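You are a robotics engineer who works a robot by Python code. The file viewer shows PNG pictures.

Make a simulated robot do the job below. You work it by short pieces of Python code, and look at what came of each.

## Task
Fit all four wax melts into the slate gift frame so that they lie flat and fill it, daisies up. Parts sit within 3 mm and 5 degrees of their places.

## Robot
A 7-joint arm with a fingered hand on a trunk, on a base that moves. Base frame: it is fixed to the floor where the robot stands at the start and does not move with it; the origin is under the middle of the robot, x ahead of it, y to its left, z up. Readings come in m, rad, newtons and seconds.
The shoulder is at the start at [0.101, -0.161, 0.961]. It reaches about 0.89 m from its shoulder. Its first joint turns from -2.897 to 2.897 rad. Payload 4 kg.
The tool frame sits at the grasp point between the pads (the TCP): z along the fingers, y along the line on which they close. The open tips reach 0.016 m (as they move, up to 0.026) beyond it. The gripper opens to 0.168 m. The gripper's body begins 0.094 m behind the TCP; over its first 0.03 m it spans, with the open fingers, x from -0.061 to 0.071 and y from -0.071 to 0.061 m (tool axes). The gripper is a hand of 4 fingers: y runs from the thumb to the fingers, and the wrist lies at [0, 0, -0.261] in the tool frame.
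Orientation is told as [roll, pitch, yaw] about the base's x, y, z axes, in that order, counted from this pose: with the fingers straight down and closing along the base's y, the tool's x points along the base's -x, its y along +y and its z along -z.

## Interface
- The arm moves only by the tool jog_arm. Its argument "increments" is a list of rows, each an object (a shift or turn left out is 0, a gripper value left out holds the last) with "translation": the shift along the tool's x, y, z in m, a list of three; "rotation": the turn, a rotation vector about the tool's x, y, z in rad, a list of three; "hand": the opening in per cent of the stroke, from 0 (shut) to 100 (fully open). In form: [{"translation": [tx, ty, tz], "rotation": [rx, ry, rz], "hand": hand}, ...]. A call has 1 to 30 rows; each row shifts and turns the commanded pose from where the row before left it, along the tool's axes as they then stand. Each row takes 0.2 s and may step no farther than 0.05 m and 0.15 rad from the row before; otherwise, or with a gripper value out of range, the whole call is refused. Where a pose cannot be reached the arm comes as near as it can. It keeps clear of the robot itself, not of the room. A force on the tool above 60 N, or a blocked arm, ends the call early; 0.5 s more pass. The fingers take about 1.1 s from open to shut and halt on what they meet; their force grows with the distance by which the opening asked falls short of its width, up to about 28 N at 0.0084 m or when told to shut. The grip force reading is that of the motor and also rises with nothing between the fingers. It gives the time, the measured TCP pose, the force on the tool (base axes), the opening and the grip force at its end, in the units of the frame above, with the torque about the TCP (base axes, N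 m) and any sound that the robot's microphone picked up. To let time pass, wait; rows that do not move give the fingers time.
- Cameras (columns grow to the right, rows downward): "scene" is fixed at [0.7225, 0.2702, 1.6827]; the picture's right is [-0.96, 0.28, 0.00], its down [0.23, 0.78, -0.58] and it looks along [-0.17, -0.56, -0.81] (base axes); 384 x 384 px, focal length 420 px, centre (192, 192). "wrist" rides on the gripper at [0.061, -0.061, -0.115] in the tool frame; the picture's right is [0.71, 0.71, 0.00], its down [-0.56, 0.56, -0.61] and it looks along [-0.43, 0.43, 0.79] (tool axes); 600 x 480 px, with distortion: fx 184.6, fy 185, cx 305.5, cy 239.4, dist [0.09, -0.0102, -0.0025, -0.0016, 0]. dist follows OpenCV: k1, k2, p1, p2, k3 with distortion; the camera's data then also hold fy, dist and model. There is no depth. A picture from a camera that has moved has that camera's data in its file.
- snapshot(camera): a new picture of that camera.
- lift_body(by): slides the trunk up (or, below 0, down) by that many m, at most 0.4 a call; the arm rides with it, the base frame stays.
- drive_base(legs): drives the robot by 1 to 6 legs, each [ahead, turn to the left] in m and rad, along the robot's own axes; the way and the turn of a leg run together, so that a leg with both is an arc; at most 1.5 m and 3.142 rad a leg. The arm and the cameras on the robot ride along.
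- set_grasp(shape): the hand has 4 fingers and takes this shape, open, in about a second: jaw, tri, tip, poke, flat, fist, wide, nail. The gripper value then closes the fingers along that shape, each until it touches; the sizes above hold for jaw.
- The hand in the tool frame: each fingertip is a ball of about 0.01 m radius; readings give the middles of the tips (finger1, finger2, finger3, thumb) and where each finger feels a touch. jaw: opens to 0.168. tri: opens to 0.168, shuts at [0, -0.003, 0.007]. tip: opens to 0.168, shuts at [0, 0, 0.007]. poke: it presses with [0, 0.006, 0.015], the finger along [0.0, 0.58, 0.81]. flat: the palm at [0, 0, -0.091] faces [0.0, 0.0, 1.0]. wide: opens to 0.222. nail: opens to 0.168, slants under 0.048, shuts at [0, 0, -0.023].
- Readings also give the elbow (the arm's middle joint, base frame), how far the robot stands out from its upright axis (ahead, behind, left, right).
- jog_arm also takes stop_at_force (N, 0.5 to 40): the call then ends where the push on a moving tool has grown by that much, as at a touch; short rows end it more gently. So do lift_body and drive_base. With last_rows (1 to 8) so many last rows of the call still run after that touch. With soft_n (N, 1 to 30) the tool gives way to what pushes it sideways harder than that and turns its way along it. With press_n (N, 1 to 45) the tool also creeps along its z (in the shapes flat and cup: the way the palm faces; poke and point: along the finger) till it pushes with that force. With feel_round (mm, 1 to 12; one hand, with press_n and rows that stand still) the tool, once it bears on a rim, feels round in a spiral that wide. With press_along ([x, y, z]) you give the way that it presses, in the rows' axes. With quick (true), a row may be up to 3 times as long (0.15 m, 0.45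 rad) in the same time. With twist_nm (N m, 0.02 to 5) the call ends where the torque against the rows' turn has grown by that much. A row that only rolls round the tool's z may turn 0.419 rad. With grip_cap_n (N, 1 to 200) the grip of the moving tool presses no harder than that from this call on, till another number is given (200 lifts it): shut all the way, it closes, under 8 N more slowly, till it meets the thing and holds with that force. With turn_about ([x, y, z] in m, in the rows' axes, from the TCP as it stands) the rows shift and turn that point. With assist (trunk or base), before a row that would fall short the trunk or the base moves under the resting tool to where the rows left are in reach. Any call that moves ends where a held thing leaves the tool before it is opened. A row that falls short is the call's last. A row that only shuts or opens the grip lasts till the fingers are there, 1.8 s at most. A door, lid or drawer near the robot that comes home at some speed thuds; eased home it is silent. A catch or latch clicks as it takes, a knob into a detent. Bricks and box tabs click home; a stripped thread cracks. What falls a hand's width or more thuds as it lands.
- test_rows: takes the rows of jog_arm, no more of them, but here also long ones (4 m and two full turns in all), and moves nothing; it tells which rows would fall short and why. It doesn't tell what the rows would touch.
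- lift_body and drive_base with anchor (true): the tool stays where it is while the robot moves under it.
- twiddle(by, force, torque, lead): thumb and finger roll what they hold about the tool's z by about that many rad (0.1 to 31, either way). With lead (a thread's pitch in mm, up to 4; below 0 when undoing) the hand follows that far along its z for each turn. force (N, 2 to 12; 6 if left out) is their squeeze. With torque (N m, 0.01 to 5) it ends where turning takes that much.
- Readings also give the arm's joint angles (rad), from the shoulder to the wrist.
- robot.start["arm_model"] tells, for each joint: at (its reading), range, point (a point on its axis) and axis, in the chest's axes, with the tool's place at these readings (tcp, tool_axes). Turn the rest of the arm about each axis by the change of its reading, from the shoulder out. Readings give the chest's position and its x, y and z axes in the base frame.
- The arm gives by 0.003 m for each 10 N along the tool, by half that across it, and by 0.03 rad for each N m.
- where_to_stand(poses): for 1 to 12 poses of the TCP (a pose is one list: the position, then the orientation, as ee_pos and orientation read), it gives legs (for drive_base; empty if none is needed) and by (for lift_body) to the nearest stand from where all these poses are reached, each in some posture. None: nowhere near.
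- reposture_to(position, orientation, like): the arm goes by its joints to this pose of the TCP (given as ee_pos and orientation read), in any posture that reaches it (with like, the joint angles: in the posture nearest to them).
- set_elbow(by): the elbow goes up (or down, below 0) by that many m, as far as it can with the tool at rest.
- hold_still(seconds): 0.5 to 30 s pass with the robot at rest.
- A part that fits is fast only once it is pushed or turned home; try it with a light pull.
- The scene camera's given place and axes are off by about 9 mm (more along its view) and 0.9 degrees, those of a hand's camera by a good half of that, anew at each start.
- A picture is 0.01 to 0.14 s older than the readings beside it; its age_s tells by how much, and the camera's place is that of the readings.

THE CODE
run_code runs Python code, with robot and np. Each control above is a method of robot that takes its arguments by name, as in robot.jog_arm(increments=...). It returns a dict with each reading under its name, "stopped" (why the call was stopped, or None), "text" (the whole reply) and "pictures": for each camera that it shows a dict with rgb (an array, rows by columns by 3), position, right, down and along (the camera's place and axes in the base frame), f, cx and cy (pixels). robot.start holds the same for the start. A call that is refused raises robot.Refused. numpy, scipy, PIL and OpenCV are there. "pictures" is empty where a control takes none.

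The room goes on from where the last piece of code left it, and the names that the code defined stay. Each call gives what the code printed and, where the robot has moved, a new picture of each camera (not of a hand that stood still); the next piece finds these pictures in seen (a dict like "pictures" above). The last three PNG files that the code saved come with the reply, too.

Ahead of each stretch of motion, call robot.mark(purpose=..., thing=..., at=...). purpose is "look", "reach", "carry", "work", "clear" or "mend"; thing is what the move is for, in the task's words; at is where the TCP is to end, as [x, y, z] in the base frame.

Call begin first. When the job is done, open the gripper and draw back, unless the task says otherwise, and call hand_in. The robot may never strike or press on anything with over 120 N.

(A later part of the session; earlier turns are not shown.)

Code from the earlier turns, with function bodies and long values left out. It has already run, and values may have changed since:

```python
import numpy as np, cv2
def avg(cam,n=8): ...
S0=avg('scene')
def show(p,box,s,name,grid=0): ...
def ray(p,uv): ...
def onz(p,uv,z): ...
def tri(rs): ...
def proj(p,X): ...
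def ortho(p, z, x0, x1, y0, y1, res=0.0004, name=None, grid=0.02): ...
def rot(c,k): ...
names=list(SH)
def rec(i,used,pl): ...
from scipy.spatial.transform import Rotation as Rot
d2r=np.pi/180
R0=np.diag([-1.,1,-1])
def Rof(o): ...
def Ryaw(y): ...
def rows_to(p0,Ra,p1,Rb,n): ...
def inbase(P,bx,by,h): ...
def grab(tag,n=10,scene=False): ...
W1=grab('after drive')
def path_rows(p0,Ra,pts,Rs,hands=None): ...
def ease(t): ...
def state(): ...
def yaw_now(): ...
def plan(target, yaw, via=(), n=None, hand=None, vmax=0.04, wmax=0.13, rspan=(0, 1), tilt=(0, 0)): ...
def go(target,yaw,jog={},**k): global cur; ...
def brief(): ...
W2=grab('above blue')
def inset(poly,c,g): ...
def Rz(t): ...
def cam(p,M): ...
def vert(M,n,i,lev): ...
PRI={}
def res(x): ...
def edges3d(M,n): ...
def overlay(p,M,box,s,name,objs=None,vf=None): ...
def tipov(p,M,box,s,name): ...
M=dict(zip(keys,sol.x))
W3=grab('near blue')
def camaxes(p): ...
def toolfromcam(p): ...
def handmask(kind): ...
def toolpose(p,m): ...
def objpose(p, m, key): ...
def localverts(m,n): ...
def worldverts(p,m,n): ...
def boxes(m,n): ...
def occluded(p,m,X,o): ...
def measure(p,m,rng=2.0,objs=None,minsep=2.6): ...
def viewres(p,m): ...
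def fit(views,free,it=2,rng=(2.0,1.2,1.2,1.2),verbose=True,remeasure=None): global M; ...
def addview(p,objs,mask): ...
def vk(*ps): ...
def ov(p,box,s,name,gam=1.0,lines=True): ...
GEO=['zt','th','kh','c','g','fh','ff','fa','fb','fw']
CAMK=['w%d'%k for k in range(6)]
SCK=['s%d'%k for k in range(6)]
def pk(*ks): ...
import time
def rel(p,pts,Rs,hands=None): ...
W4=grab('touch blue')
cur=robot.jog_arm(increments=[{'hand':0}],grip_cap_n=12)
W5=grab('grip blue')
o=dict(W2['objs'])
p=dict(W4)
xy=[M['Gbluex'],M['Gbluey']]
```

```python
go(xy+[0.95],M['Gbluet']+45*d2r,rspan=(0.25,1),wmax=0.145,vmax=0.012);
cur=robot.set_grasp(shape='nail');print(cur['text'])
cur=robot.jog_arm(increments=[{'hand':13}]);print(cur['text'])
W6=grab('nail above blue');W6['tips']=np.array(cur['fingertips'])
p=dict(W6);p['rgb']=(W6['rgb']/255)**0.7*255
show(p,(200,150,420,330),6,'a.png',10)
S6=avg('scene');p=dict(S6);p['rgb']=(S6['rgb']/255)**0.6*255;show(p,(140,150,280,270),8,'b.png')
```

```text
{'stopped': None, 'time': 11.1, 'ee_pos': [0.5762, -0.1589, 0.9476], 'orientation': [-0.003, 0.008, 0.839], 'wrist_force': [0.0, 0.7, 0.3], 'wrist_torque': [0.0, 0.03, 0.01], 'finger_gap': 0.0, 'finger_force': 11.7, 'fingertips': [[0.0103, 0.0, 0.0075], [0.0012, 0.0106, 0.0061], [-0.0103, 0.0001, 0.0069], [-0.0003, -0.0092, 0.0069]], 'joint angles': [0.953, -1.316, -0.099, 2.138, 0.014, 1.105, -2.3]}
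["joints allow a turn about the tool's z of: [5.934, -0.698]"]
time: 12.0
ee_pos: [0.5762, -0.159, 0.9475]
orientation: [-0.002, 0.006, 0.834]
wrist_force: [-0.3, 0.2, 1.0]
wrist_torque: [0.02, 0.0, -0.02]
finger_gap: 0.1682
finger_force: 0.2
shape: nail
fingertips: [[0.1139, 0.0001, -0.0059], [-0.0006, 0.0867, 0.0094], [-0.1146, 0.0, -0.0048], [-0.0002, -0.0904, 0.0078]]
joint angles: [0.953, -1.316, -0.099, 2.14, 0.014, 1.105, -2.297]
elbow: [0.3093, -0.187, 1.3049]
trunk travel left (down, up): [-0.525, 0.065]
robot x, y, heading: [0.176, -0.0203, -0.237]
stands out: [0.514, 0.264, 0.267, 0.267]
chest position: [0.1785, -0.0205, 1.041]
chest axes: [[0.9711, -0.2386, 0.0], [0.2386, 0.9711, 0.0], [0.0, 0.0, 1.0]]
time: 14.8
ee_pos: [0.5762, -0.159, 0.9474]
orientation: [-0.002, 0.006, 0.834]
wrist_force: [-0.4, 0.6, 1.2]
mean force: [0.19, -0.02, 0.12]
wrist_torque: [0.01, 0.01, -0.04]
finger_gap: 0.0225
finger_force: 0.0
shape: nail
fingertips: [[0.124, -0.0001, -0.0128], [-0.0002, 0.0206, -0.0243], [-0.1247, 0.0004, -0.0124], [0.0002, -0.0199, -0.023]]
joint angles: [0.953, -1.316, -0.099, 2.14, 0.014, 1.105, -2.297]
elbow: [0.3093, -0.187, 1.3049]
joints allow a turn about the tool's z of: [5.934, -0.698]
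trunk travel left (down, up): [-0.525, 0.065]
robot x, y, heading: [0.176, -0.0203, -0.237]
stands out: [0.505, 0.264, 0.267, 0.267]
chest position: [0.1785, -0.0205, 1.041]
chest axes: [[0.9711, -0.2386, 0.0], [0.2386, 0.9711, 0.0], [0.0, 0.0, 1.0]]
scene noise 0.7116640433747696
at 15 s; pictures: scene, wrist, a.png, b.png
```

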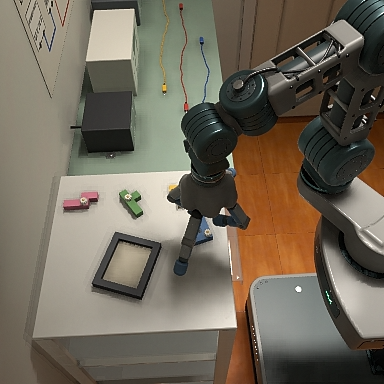

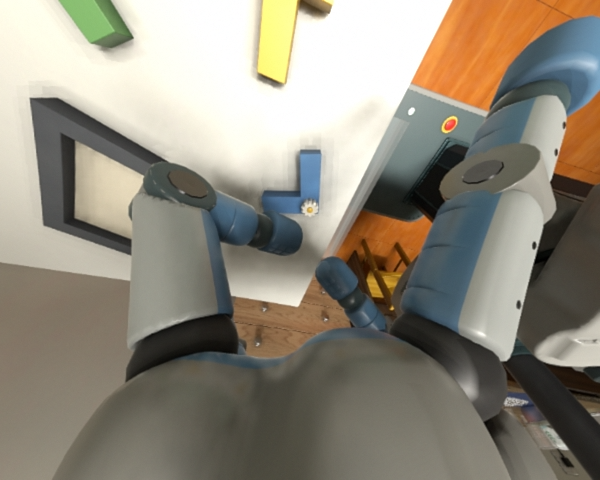

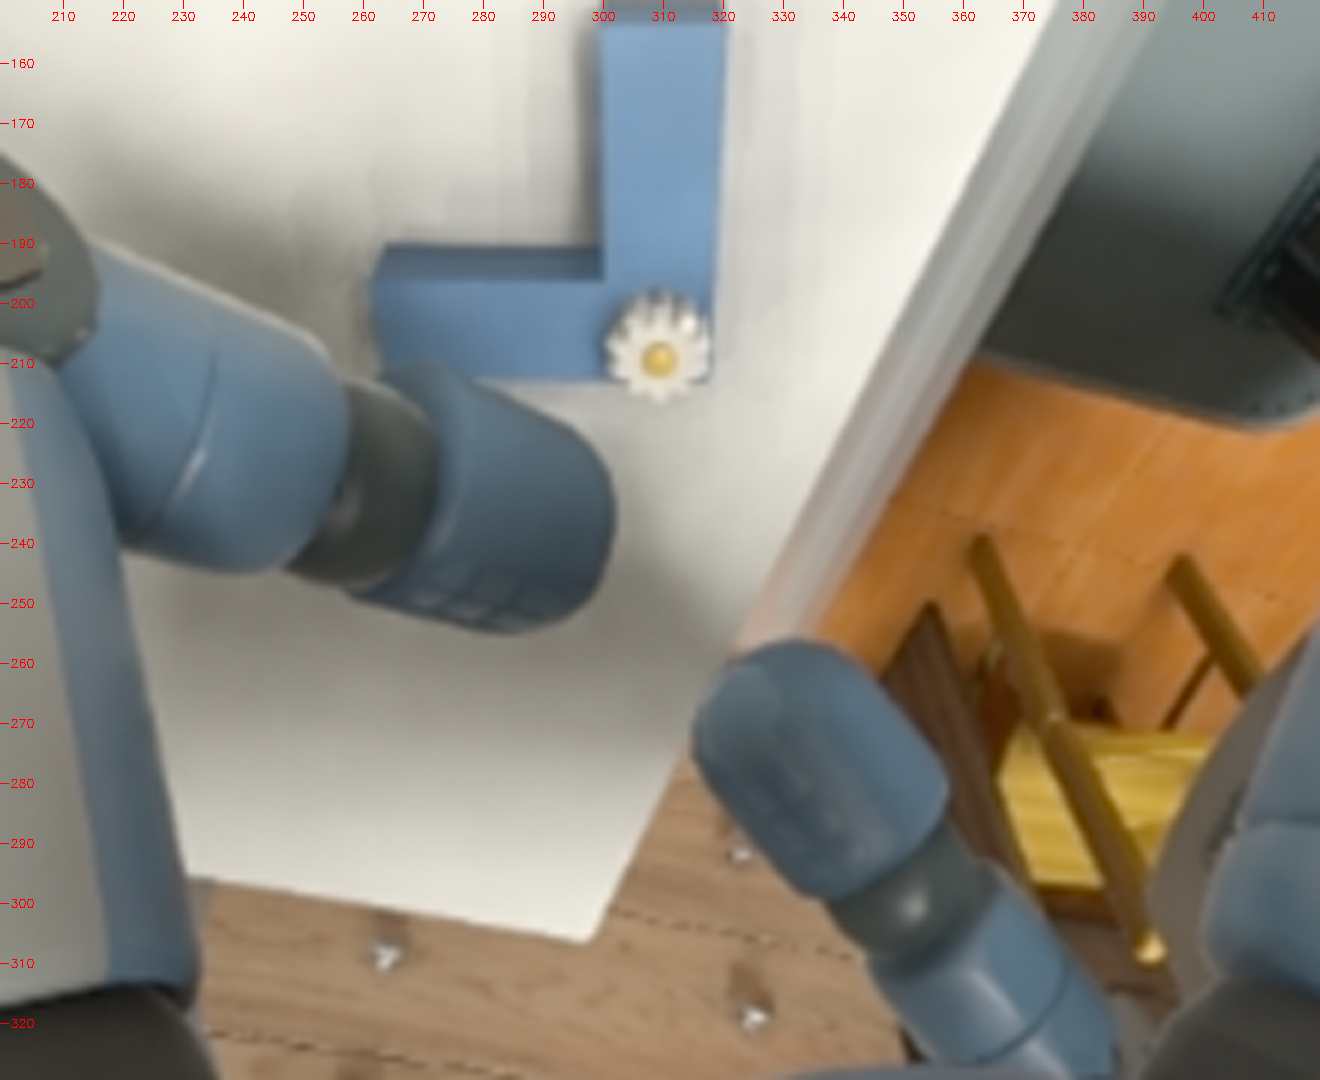

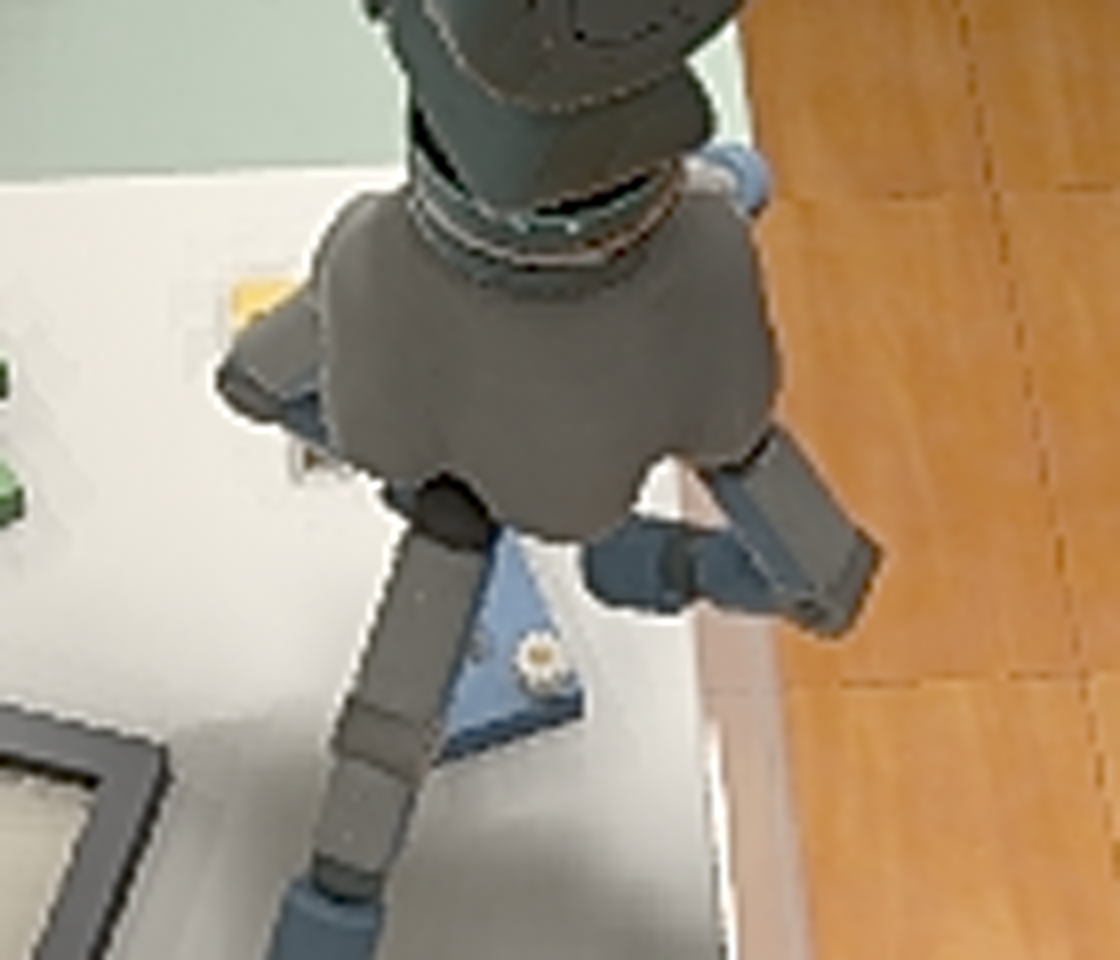

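```python
_hm=handmask
def handmask(kind):
    if not kind.startswith('nail'): return _hm(kind)
    m=np.zeros((480,600),np.uint8)
    P=[[(127,348),(131,200),(145,172),(160,160),(190,167),(215,188),(255,207),(275,209),(297,220),(303,237),(297,251),(283,256),(255,250),(221,243),(234,312),(240,355),(127,380)],
       [(314,268),(322,258),(335,255),(347,263),(358,282),(375,305),(388,322),(388,335),(352,332),(343,308),(320,283)],
       [(392,325),(398,282),(420,235),(440,198),(441,180),(470,145),(490,108),(500,75),(525,40),(560,18),(600,14),(600,100),(565,115),(556,200),(556,215),(530,270),(510,360)],
       [(45,480),(122,375),(128,345),(150,320),(235,314),(240,352),(290,352),(330,327),(385,325),(400,313),(470,322),(505,350),(560,480)]]
    for q in P: cv2.fillPoly(m,[np.array(q,np.int32)],1)
    if kind=='nailshut':
        cv2.fillPoly(m,[np.array(P[0][3:13],np.int32)+[5,5]],1);cv2.fillPoly(m,[np.array(P[1],np.int32)+[-5,-4]],1)
    return cv2.dilate(m,np.ones((5,5),np.uint8))
o=dict(W2['objs']);o['blue']='Gblue';addview(W6,o,'nail');W6['knobs']={'blue':np.array([309.3,209.3])}
fit([W6],vk(W6),it=2,rng=(4,2))
t0=time.time()
fit([W1,W2,W3,W4,W6,S0],GEO+CAMK+SCK+pk(*names,'frame','Gblue')+vk(W1,W2,W3,W4,W6),it=2,rng=(2,1.2));print(time.time()-t0)
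ov(W6,(20,0,350,270),4,'a.png',0.7)
print(toolpose(W6,M)[0])
```

```text
nail above blue 845 med 0.11 [0.3, -0.7, -0.2, 4.7, 0.5, -0.9]
zt 0.8797(0.0021) | th 0.0152(0.0001) | kh 0.0094(0.0002) | c 0.0190(0.0001) | g 0.0005(0.0000) | fh 0.0170(0.0001) | ff 0.0069(0.0001) | fa 0.0384(0.0002) | fb 0.0477(0.0002) | fw 0.0136(0.0001) | w0 -0.0023(0.0004) | w1 0.0003(0.0014) | w2 -0.0007(0.0016) | w3 0.0034(0.0012) | w4 -0.0015(0.0020) | w5 -0.0036(0.0027) | s0 0.0000(0.0036) | s1 0.0035(0.0034) | s2 0.0080(0.0032) | s3 0.0022(0.0035) | s4 -0.0120(0.0039) | s5 0.0163(0.0030) | bluex 0.5738(0.0006) | bluey -0.1589(0.0007) | bluet 0.0557(0.0042) | yellowx 0.5948(0.0007) | yellowy -0.2944(0.0009) | yellowt -0.2491(0.0033) | greenx 0.7180(0.0009) | greeny -0.3009(0.0011) | greent 0.3473(0.0036) | pinkx 0.8152(0.0012) | pinky -0.3222(0.0014) | pinkt -0.2376(0.0046) | framex 0.7521(0.0009) | framey -0.1441(0.0011) | framet -0.5754(0.0034) | Gbluex 0.5750(0.0006) | Gbluey -0.1591(0.0007) | Gbluet 0.0447(0.0045)
after drive 242 med 0.08 [0.4, 0.2, 0.4, 0.3, -1.6, 0.1]
above blue 550 med 0.08 [-0.2, 0.1, 0.5, -0.8, 1.5, 0.2]
near blue 721 med 0.09 [0.0, -0.1, 0.1, -0.5, 0.1, 0.0]
touch blue 696 med 0.08 [-0.2, 0.1, -0.6, -0.9, 0.2, 0.1]
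nail above blue 843 med 0.1 [-0.0, -0.3, -0.3, 0.9, -0.2, -0.6]
scene0 320 med 0.12 [0, 0, 0, 0, 0, 0]
22.719703197479248
[ 0.57623916 -0.1586987   0.94652541]
at 15 s; pictures: a.png
```

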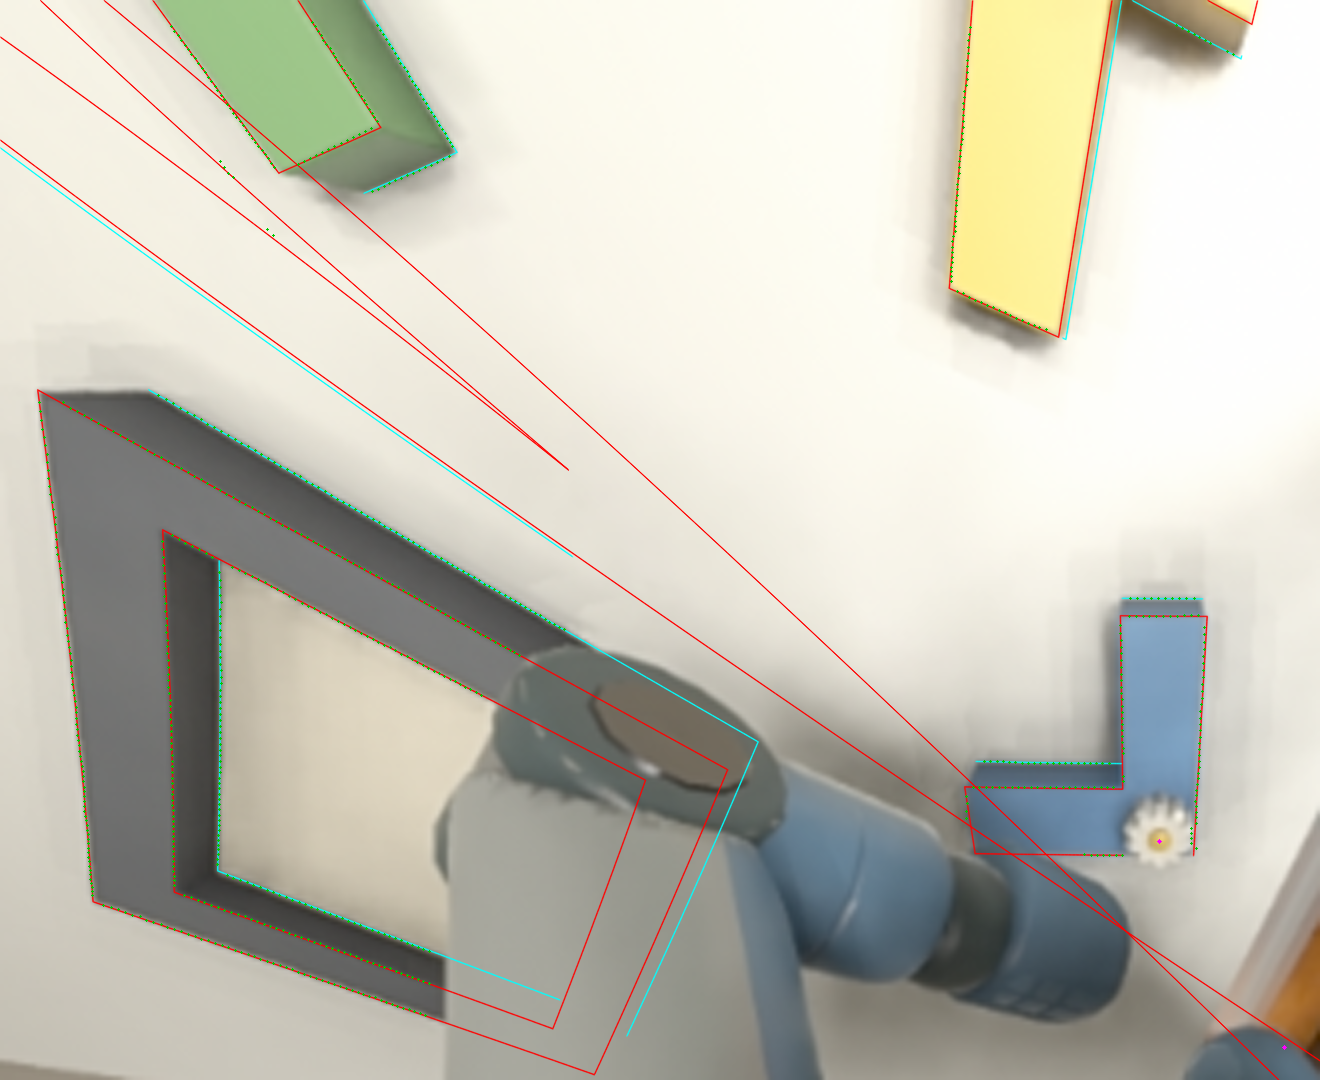

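```python
def proj(p,X):
    X=np.atleast_2d(X)-p['position']
    z=np.maximum(X@p['along'],1e-3);x=(X@p['right'])/z;y=(X@p['down'])/z
    if p.get('dist') is not None:
        k1,k2,p1,p2,k3=p['dist'];r2=np.minimum(x*x+y*y,6.0);g=1+k1*r2+k2*r2**2+k3*r2**3
        far=(x*x+y*y)>6
        x,y=x*g+~far*(2*p1*x*y+p2*(r2+2*x*x)),y*g+~far*(p1*(r2+2*y*y)+2*p2*x*y)
    return np.stack([p['f']*x+p['cx'],p.get('fy',p['f'])*y+p['cy']],1)
xy=[M['Gbluex'],M['Gbluey']];psi=M['Gbluet']+45*d2r
robot.mark(purpose='reach',thing='blue wax melt',at=xy+[0.883])
zs=[0.938,0.924,0.910,0.899,0.892,0.888]
rows=rel(W6,[xy+[z] for z in zs],[Ryaw(psi)]*len(zs))
cur=robot.jog_arm(increments=rows);brief()
W7=grab('nail at blue');addview(W7,W6['objs'],'nail')
fit([W7],vk(W7),it=2,rng=(3,1.5));print(toolpose(W7,M)[0],xy)
ov(W7,(220,150,390,310),7,'a.png',0.7)
```

```text
{'stopped': None, 'time': 16.5, 'ee_pos': [0.574, -0.1602, 0.8885], 'orientation': [0.0, -0.002, 0.826], 'wrist_force': [-0.4, 0.4, -0.7], 'wrist_torque': [-0.02, 0.01, -0.04], 'finger_gap': 0.0215, 'finger_force': 0.1, 'fingertips': [[0.1241, -0.0001, -0.0134], [0.0005, 0.0199, -0.0225], [-0.1247, 0.0004, -0.0124], [-0.0003, -0.0214, -0.0226]], 'joint angles': [0.96, -1.307, 0.002, 2.255, -0.002, 0.885, -2.288]}
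["joints allow a turn about the tool's z of: [5.411, -0.698]"]

nail at blue 861 med 0.18 [-0.2, -0.1, -1.0, 0.4, 0.0, -1.1]
[ 0.57510031 -0.15976334  0.88840216] [0.5750054006759101, -0.1591492173513565]
at 16 s; pictures: scene, wrist, a.png
```

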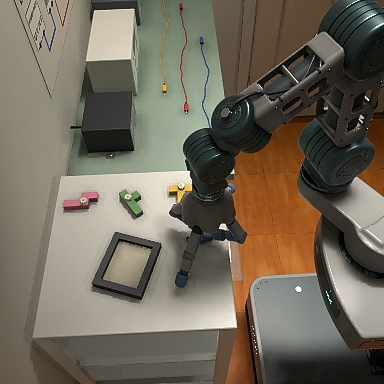

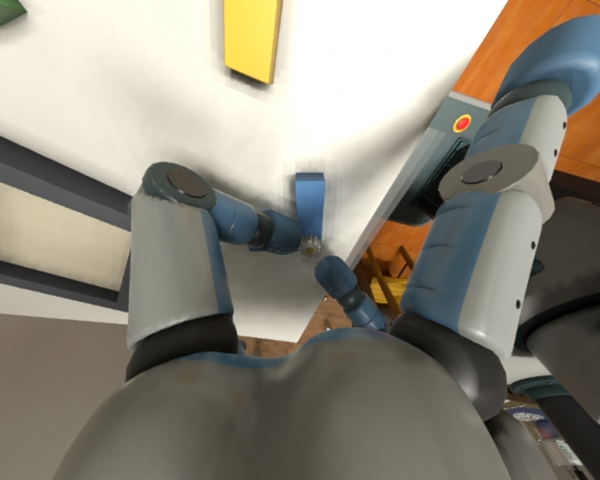

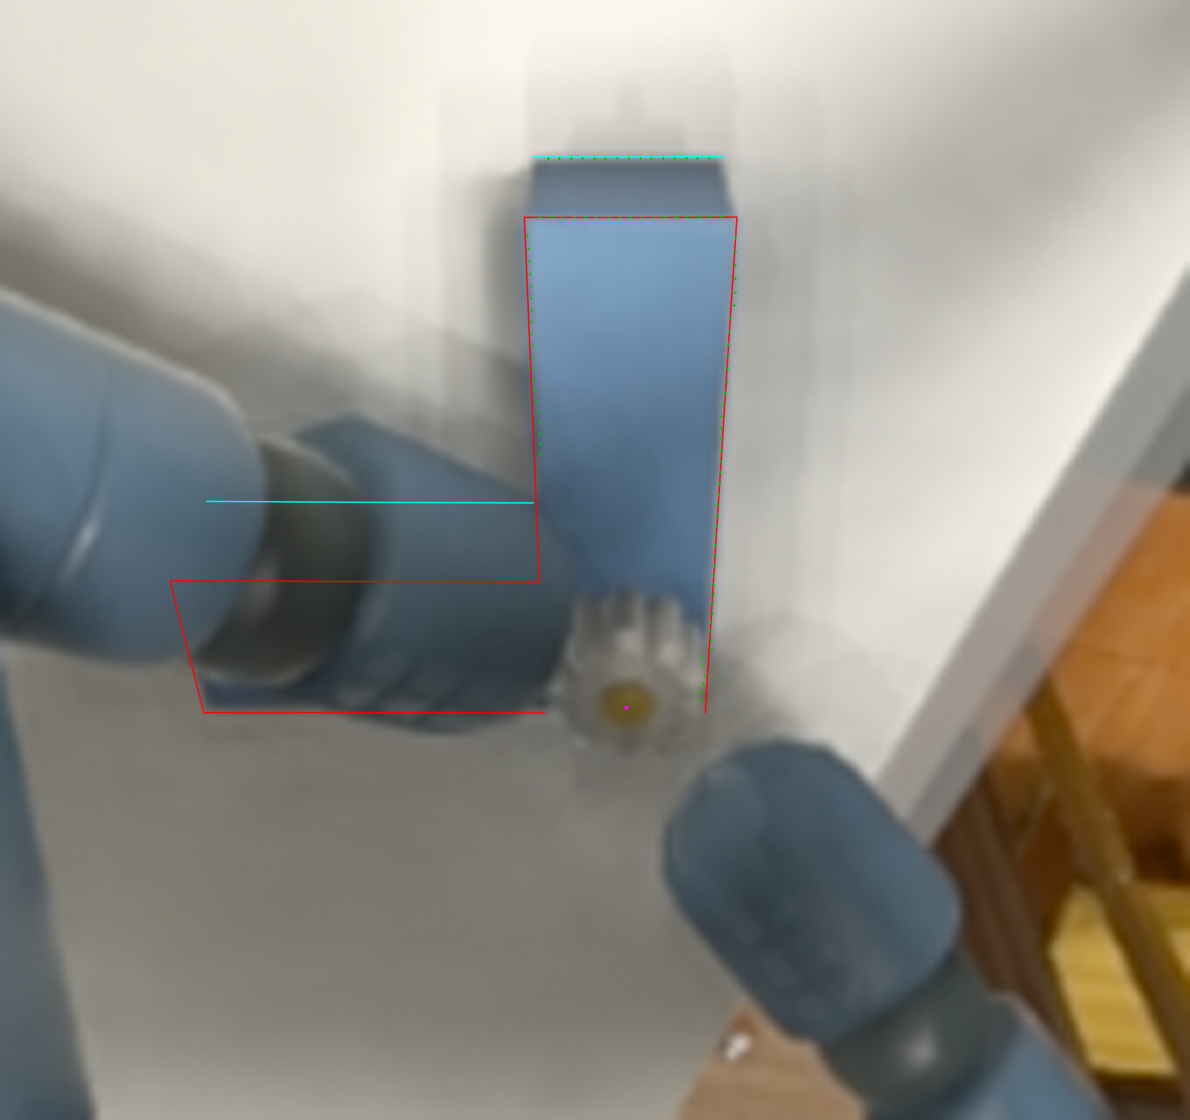

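```python
t,R=toolpose(W7,M)
d=R.T@np.array([xy[0]-t[0],xy[1]-t[1],0])
cur=robot.jog_arm(increments=[{'translation':[float(d[0]),float(d[1]),0.002]}]+[{}]*5,press_n=3);print(cur['text'])
W8=grab('nail on blue');
for s in 'xyt': M['G2blue'+s]=M['Gblue'+s]
o=dict(W6['objs']);o['blue']='G2blue';addview(W8,o,'nail')
fit([W8],vk(W8)+pk('G2blue'),it=2,rng=(3,1.5));print(toolpose(W8,M)[0],xy)
ov(W8,(220,150,390,310),7,'a.png',0.7)
```

```text
time: 18.0
ee_pos: [0.5753, -0.1599, 0.8819]
orientation: [-0.002, -0.002, 0.826]
wrist_force: [0.1, -0.9, 2.9]
mean force: [0.29, -0.11, 0.54]
wrist_torque: [-0.03, -0.02, 0.03]
finger_gap: 0.0216
finger_force: 0.0
shape: nail
fingertips: [[0.1241, -0.0001, -0.0134], [0.0005, 0.0199, -0.0225], [-0.1247, 0.0004, -0.0124], [-0.0002, -0.0198, -0.0238]]
touch: [-, -, -, [0.001, -0.015, -0.0139]]
joint angles: [0.958, -1.309, 0.016, 2.267, -0.002, 0.857, -2.286]
elbow: [0.3338, -0.1871, 1.3023]
joints allow a turn about the tool's z of: [5.585, -0.698]
trunk travel left (down, up): [-0.525, 0.065]
robot x, y, heading: [0.176, -0.0203, -0.237]
stands out: [0.504, 0.264, 0.267, 0.267]
chest position: [0.1784, -0.0205, 1.0411]
chest axes: [[0.9711, -0.2386, 0.0001], [0.2386, 0.9711, 0.0001], [-0.0001, 0.0, 1.0]]
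G2bluex 0.5751(0.0001) | G2bluey -0.1589(0.0001) | G2bluet 0.0351(0.0027)
nail on blue 881 med 0.16 [-0.8, 0.0, -0.4, 1.4, 1.8, 0.2]
[ 0.57516956 -0.15908849  0.88168901] [0.5750054006759101, -0.1591492173513565]
at 18 s; pictures: scene, wrist, a.png
```

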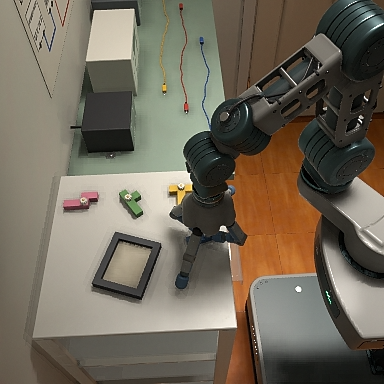

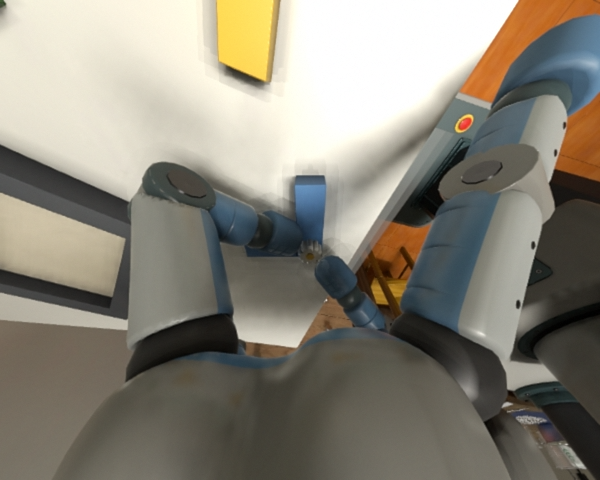

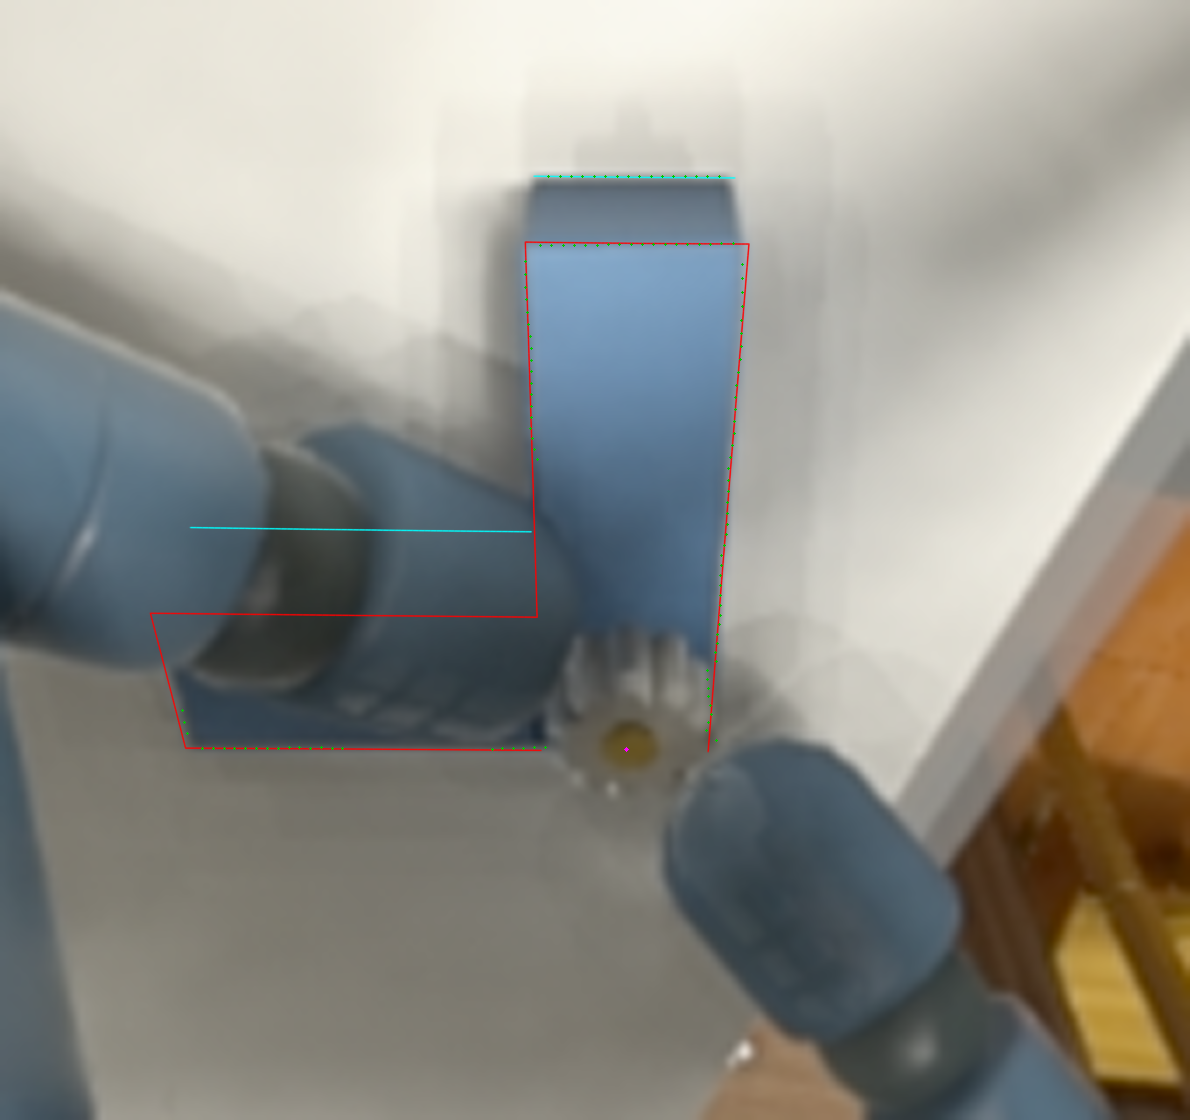

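```python
cur=robot.jog_arm(increments=[{'hand':0}],press_n=3,grip_cap_n=5);print(cur['text'])
W9=grab('nail grip blue');
for s in 'xyt': M['G3blue'+s]=M['G2blue'+s]
o=dict(W6['objs']);o['blue']='G3blue';addview(W9,o,'nailshut')
fit([W9],vk(W9)+pk('G3blue'),it=2,rng=(3,1.5));print(toolpose(W9,M)[0],xy)
ov(W9,(220,150,390,310),7,'a.png',0.7)
```

```text
time: 19.4
ee_pos: [0.5758, -0.1586, 0.8809]
orientation: [0.0, -0.01, 0.825]
wrist_force: [-1.0, 0.9, 3.8]
wrist_torque: [0.17, -0.14, -0.1]
finger_gap: 0.0143
finger_force: 4.7
shape: nail
fingertips: [[0.1102, 0.001, -0.0019], [0.0001, 0.0169, -0.0227], [-0.1155, -0.0002, -0.0045], [0.0, -0.0162, -0.0248]]
touch: [[0.1063, -0.0073, 0.0005], [-0.0007, 0.0115, -0.0131], [-0.1149, 0.0001, 0.002], [-0.0002, -0.0092, -0.0208]]
joint angles: [0.962, -1.309, 0.014, 2.271, -0.009, 0.848, -2.283]
elbow: [0.3345, -0.1861, 1.3019]
joints allow a turn about the tool's z of: [5.585, -0.698]
trunk travel left (down, up): [-0.525, 0.065]
robot x, y, heading: [0.176, -0.0203, -0.237]
stands out: [0.5, 0.264, 0.267, 0.267]
chest position: [0.1783, -0.0204, 1.0411]
chest axes: [[0.9711, -0.2385, 0.0003], [0.2385, 0.9711, 0.0], [-0.0002, 0.0001, 1.0]]
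G3bluex 0.5758(0.0001) | G3bluey -0.1588(0.0001) | G3bluet 0.0499(0.0030)
nail grip blue 859 med 0.17 [-0.7, 0.2, -0.6, 2.0, 1.1, 0.5]
[ 0.57514375 -0.15818437  0.88106702] [0.5750054006759101, -0.1591492173513565]
at 19 s; pictures: scene, wrist, a.png
```

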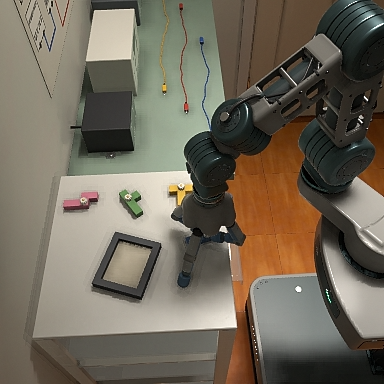

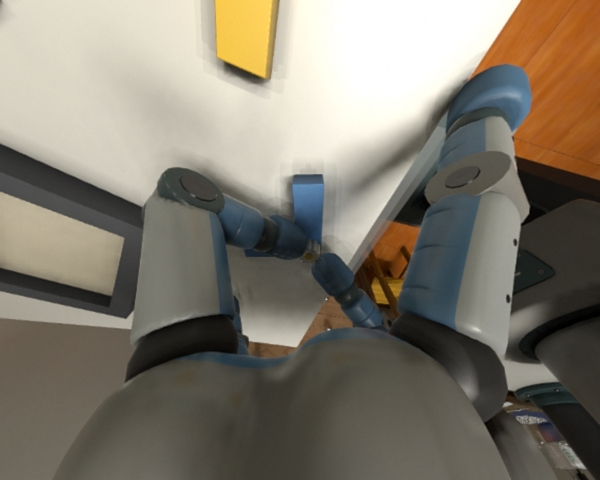

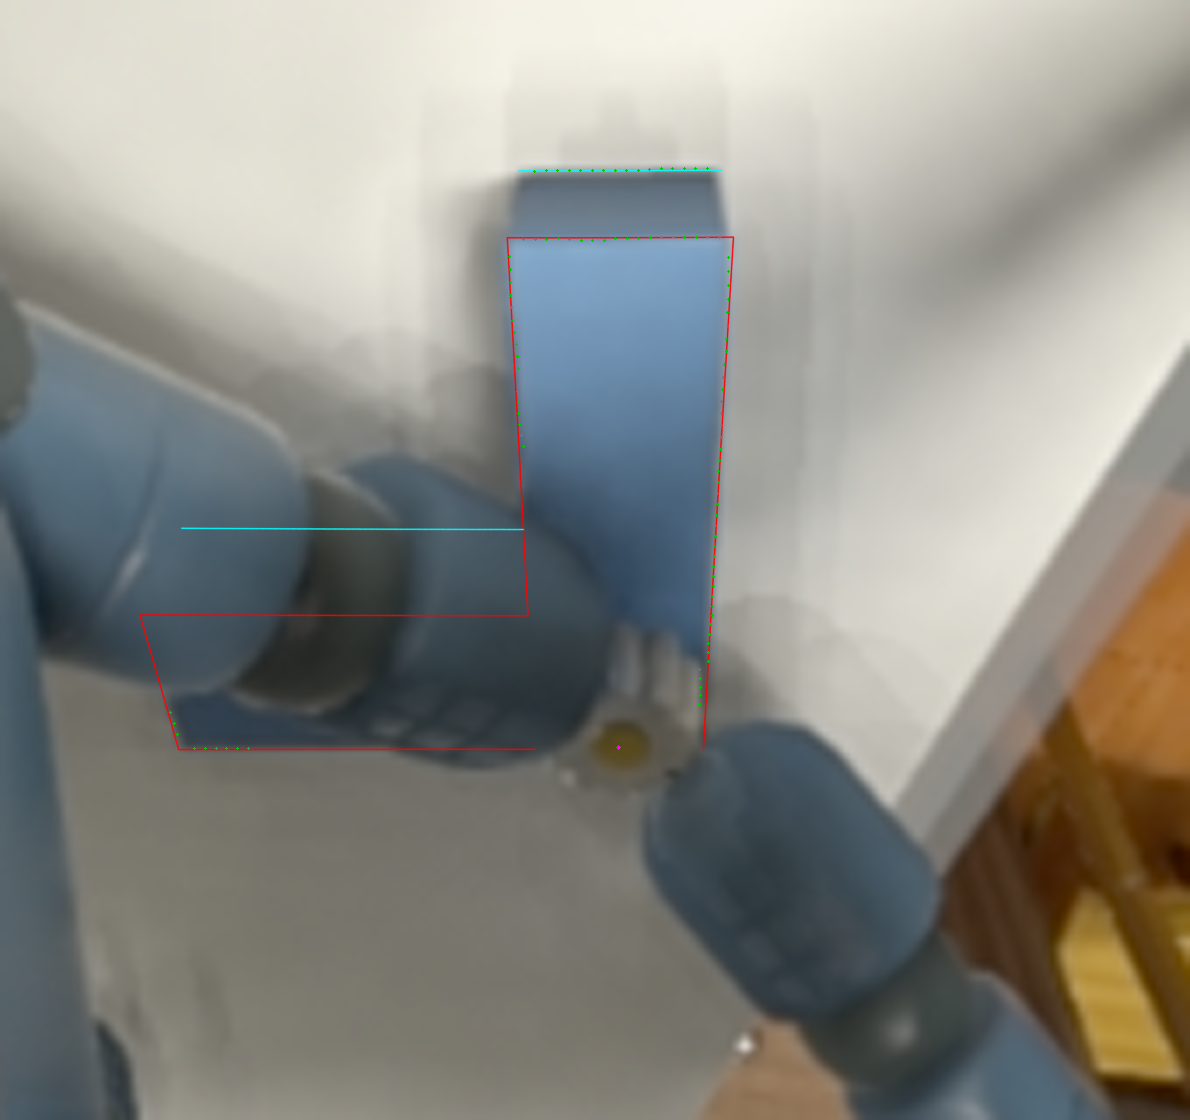

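```python
robot.mark(purpose='carry',thing='blue wax melt',at=[xy[0],xy[1],0.92])
cur=robot.jog_arm(increments=[{'translation':[0,0,-0.008]}]*5);print(cur['text'])
W10=grab('lifted blue');
def held_init(key,p,src):
    t,R=toolpose(p,M);to,Ro=objpose(p,M,src)
    M[key+'x'],M[key+'y'],M[key+'z']=map(float,R.T@(to-t));M[key+'a'],M[key+'b'],M[key+'t']=map(float,Rot.from_matrix(R0@R.T@Ro).as_euler('xyz'))
    print('held init',[round(M[key+s],4) for s in 'xyzabt'])
def hk(key): return [key+s for s in 'xyzabt']
held_init('Hblue',W9,'G3blue')
o=dict(W6['objs']);o['blue']='Hblue';addview(W10,o,'nailshut')
ov(W10,(220,150,390,310),7,'a.png',0.7)
```

```text
time: 20.6
ee_pos: [0.5745, -0.1592, 0.9017]
orientation: [0.002, -0.003, 0.825]
wrist_force: [0.3, 0.8, 0.5]
wrist_torque: [-0.01, -0.01, 0.02]
finger_gap: 0.0
finger_force: 2.0
shape: nail
fingertips: [[0.1222, 0.0008, -0.0127], [-0.0009, 0.0089, -0.0245], [-0.1229, -0.0004, -0.0109], [0.0006, -0.0099, -0.0229]]
joint angles: [0.953, -1.302, -0.03, 2.241, -0.003, 0.93, -2.286]
elbow: [0.3255, -0.1866, 1.3052]
joints allow a turn about the tool's z of: [5.934, -0.698]
trunk travel left (down, up): [-0.525, 0.065]
robot x, y, heading: [0.176, -0.0203, -0.237]
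stands out: [0.494, 0.264, 0.267, 0.267]
chest position: [0.1785, -0.0205, 1.041]
chest axes: [[0.9711, -0.2386, 0.0], [0.2386, 0.9711, 0.0], [0.0, 0.0, 1.0]]
stopped in row 4: the held thing left the tool; the commanded pose is now the measured one
held init [0.0001, -0.0009, 0.0013, -0.0074, 0.0061, -0.777]
at 21 s; pictures: scene, wrist, a.png
```

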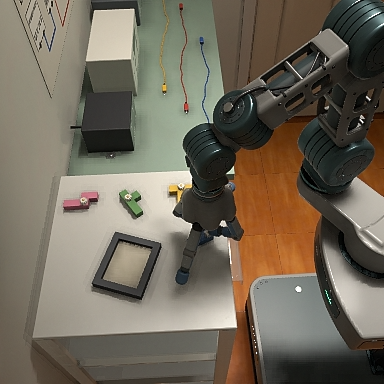

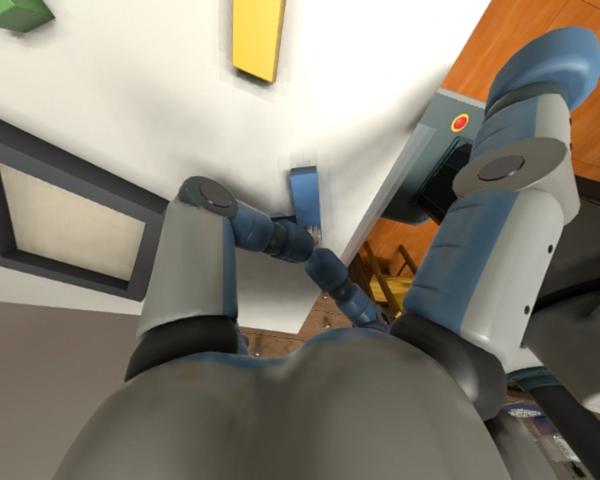

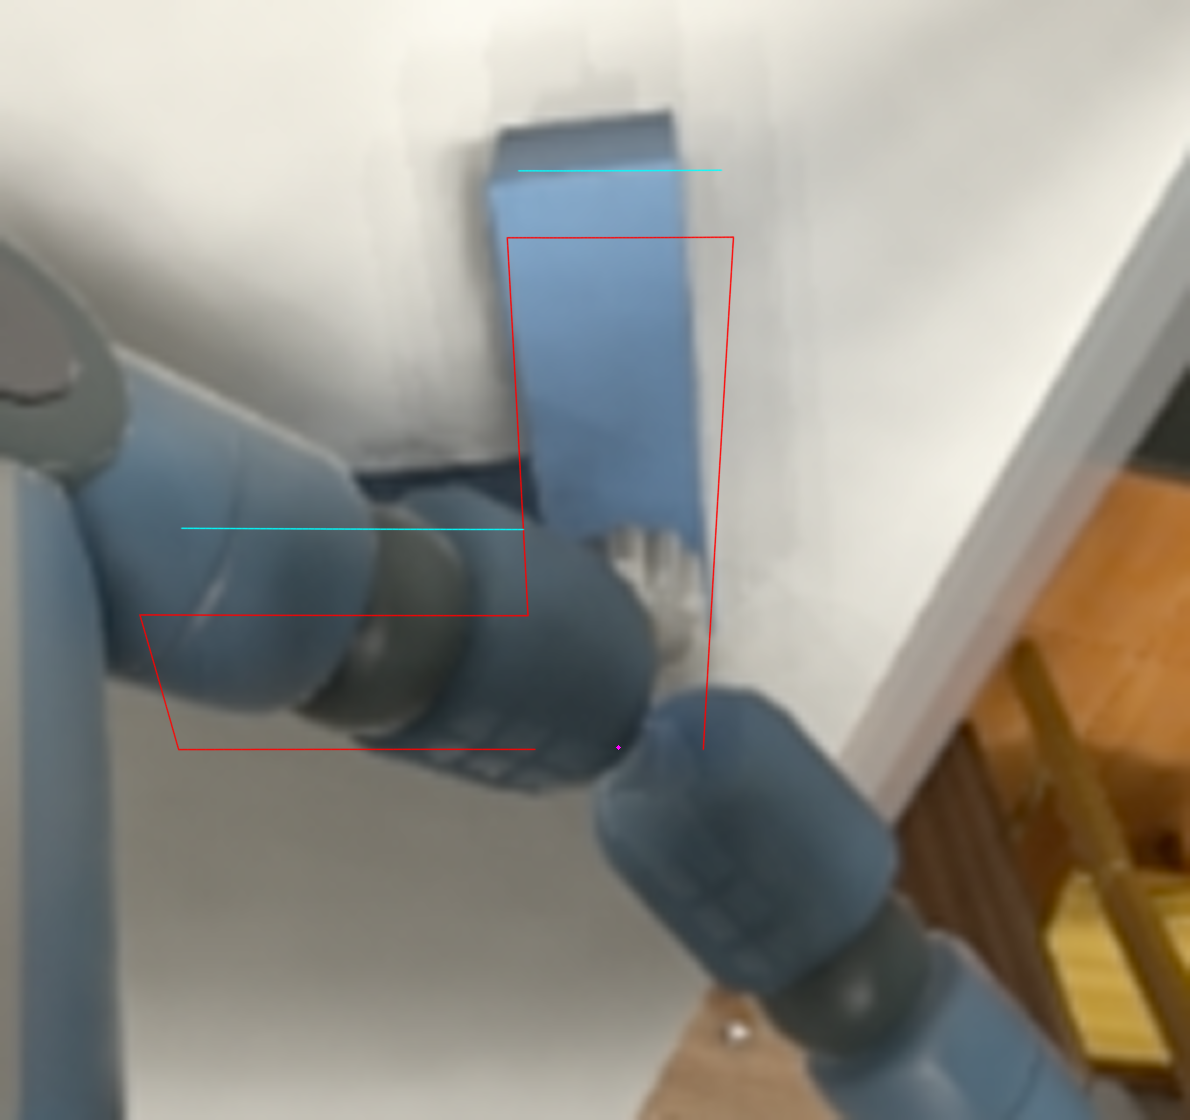

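```python
for s in 'xyt': M['G4blue'+s]=M['G3blue'+s]
M['G4bluet']+=5*d2r
W10['objs']['blue']='G4blue'
m=W10['mask'];cv2.fillPoly(m,[np.array([(175,200),(190,175),(215,180),(240,200),(275,215),(300,222),(316,240),(312,262),(290,266),(235,250)],np.int32)],1)
fit([W10],vk(W10)+pk('G4blue'),it=3,rng=(4,2,1.2));print(toolpose(W10,M)[0])
ov(W10,(220,150,390,310),7,'a.png',0.7)
PRI['zt']=(0.8801,0.0005)
fit([W1,W2,W3,W4,W6,W7,W10,S0],GEO+CAMK+SCK+pk(*names,'frame','Gblue','G4blue')+vk(W1,W2,W3,W4,W6,W7,W10),it=2,rng=(1.5,1.2))
ov(W7,(0,0,400,350),3,'b.png',0.7)
```

```text
G4bluex 0.5738(0.0001) | G4bluey -0.1585(0.0001) | G4bluet 0.1513(0.0036)
lifted blue 863 med 0.18 [-1.2, -0.6, -1.2, 0.6, 2.0, 1.6]
[ 0.57491617 -0.15907477  0.90084349]
zt 0.8801(0.0005) | th 0.0152(0.0001) | kh 0.0094(0.0002) | c 0.0189(0.0001) | g 0.0005(0.0000) | fh 0.0172(0.0001) | ff 0.0076(0.0001) | fa 0.0381(0.0001) | fb 0.0475(0.0002) | fw 0.0137(0.0001) | w0 -0.0022(0.0004) | w1 0.0005(0.0005) | w2 -0.0001(0.0008) | w3 0.0020(0.0010) | w4 -0.0004(0.0019) | w5 -0.0043(0.0026) | s0 -0.0011(0.0034) | s1 0.0033(0.0033) | s2 0.0089(0.0030) | s3 0.0014(0.0034) | s4 -0.0110(0.0037) | s5 0.0151(0.0029) | bluex 0.5740(0.0004) | bluey -0.1583(0.0005) | bluet 0.0572(0.0041) | yellowx 0.5952(0.0005) | yellowy -0.2933(0.0007) | yellowt -0.2476(0.0032) | greenx 0.7180(0.0007) | greeny -0.2997(0.0009) | greent 0.3465(0.0034) | pinkx 0.8152(0.0010) | pinky -0.3208(0.0012) | pinkt -0.2373(0.0045) | framex 0.7521(0.0008) | framey -0.1432(0.0009) | framet -0.5760(0.0032) | Gbluex 0.5751(0.0004) | Gbluey -0.1583(0.0005) | Gbluet 0.0446(0.0039) | G4bluex 0.5741(0.0004) | G4bluey -0.1577(0.0005) | G4bluet 0.1533(0.0048)
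after drive 242 med 0.1 [0.4, 0.2, 0.3, 0.4, -1.2, 0.2]
above blue 547 med 0.09 [-0.2, 0.0, 0.5, -0.8, 0.9, 0.6]
near blue 722 med 0.1 [0.1, -0.1, 0.2, -0.5, -0.7, 0.4]
touch blue 693 med 0.09 [-0.1, 0.1, -0.4, -1.0, -0.5, 0.5]
nail above blue 840 med 0.1 [0.3, -0.0, 0.3, -0.1, -0.4, -1.0]
nail at blue 858 med 0.08 [0.2, 0.1, -0.1, 0.4, 1.3, -1.4]
lifted blue 862 med 0.07 [-0.6, -0.4, -0.8, -0.4, 0.3, 0.6]
scene0 320 med 0.11 [0, 0, 0, 0, 0, 0]
at 21 s; pictures: a.png, b.png
```

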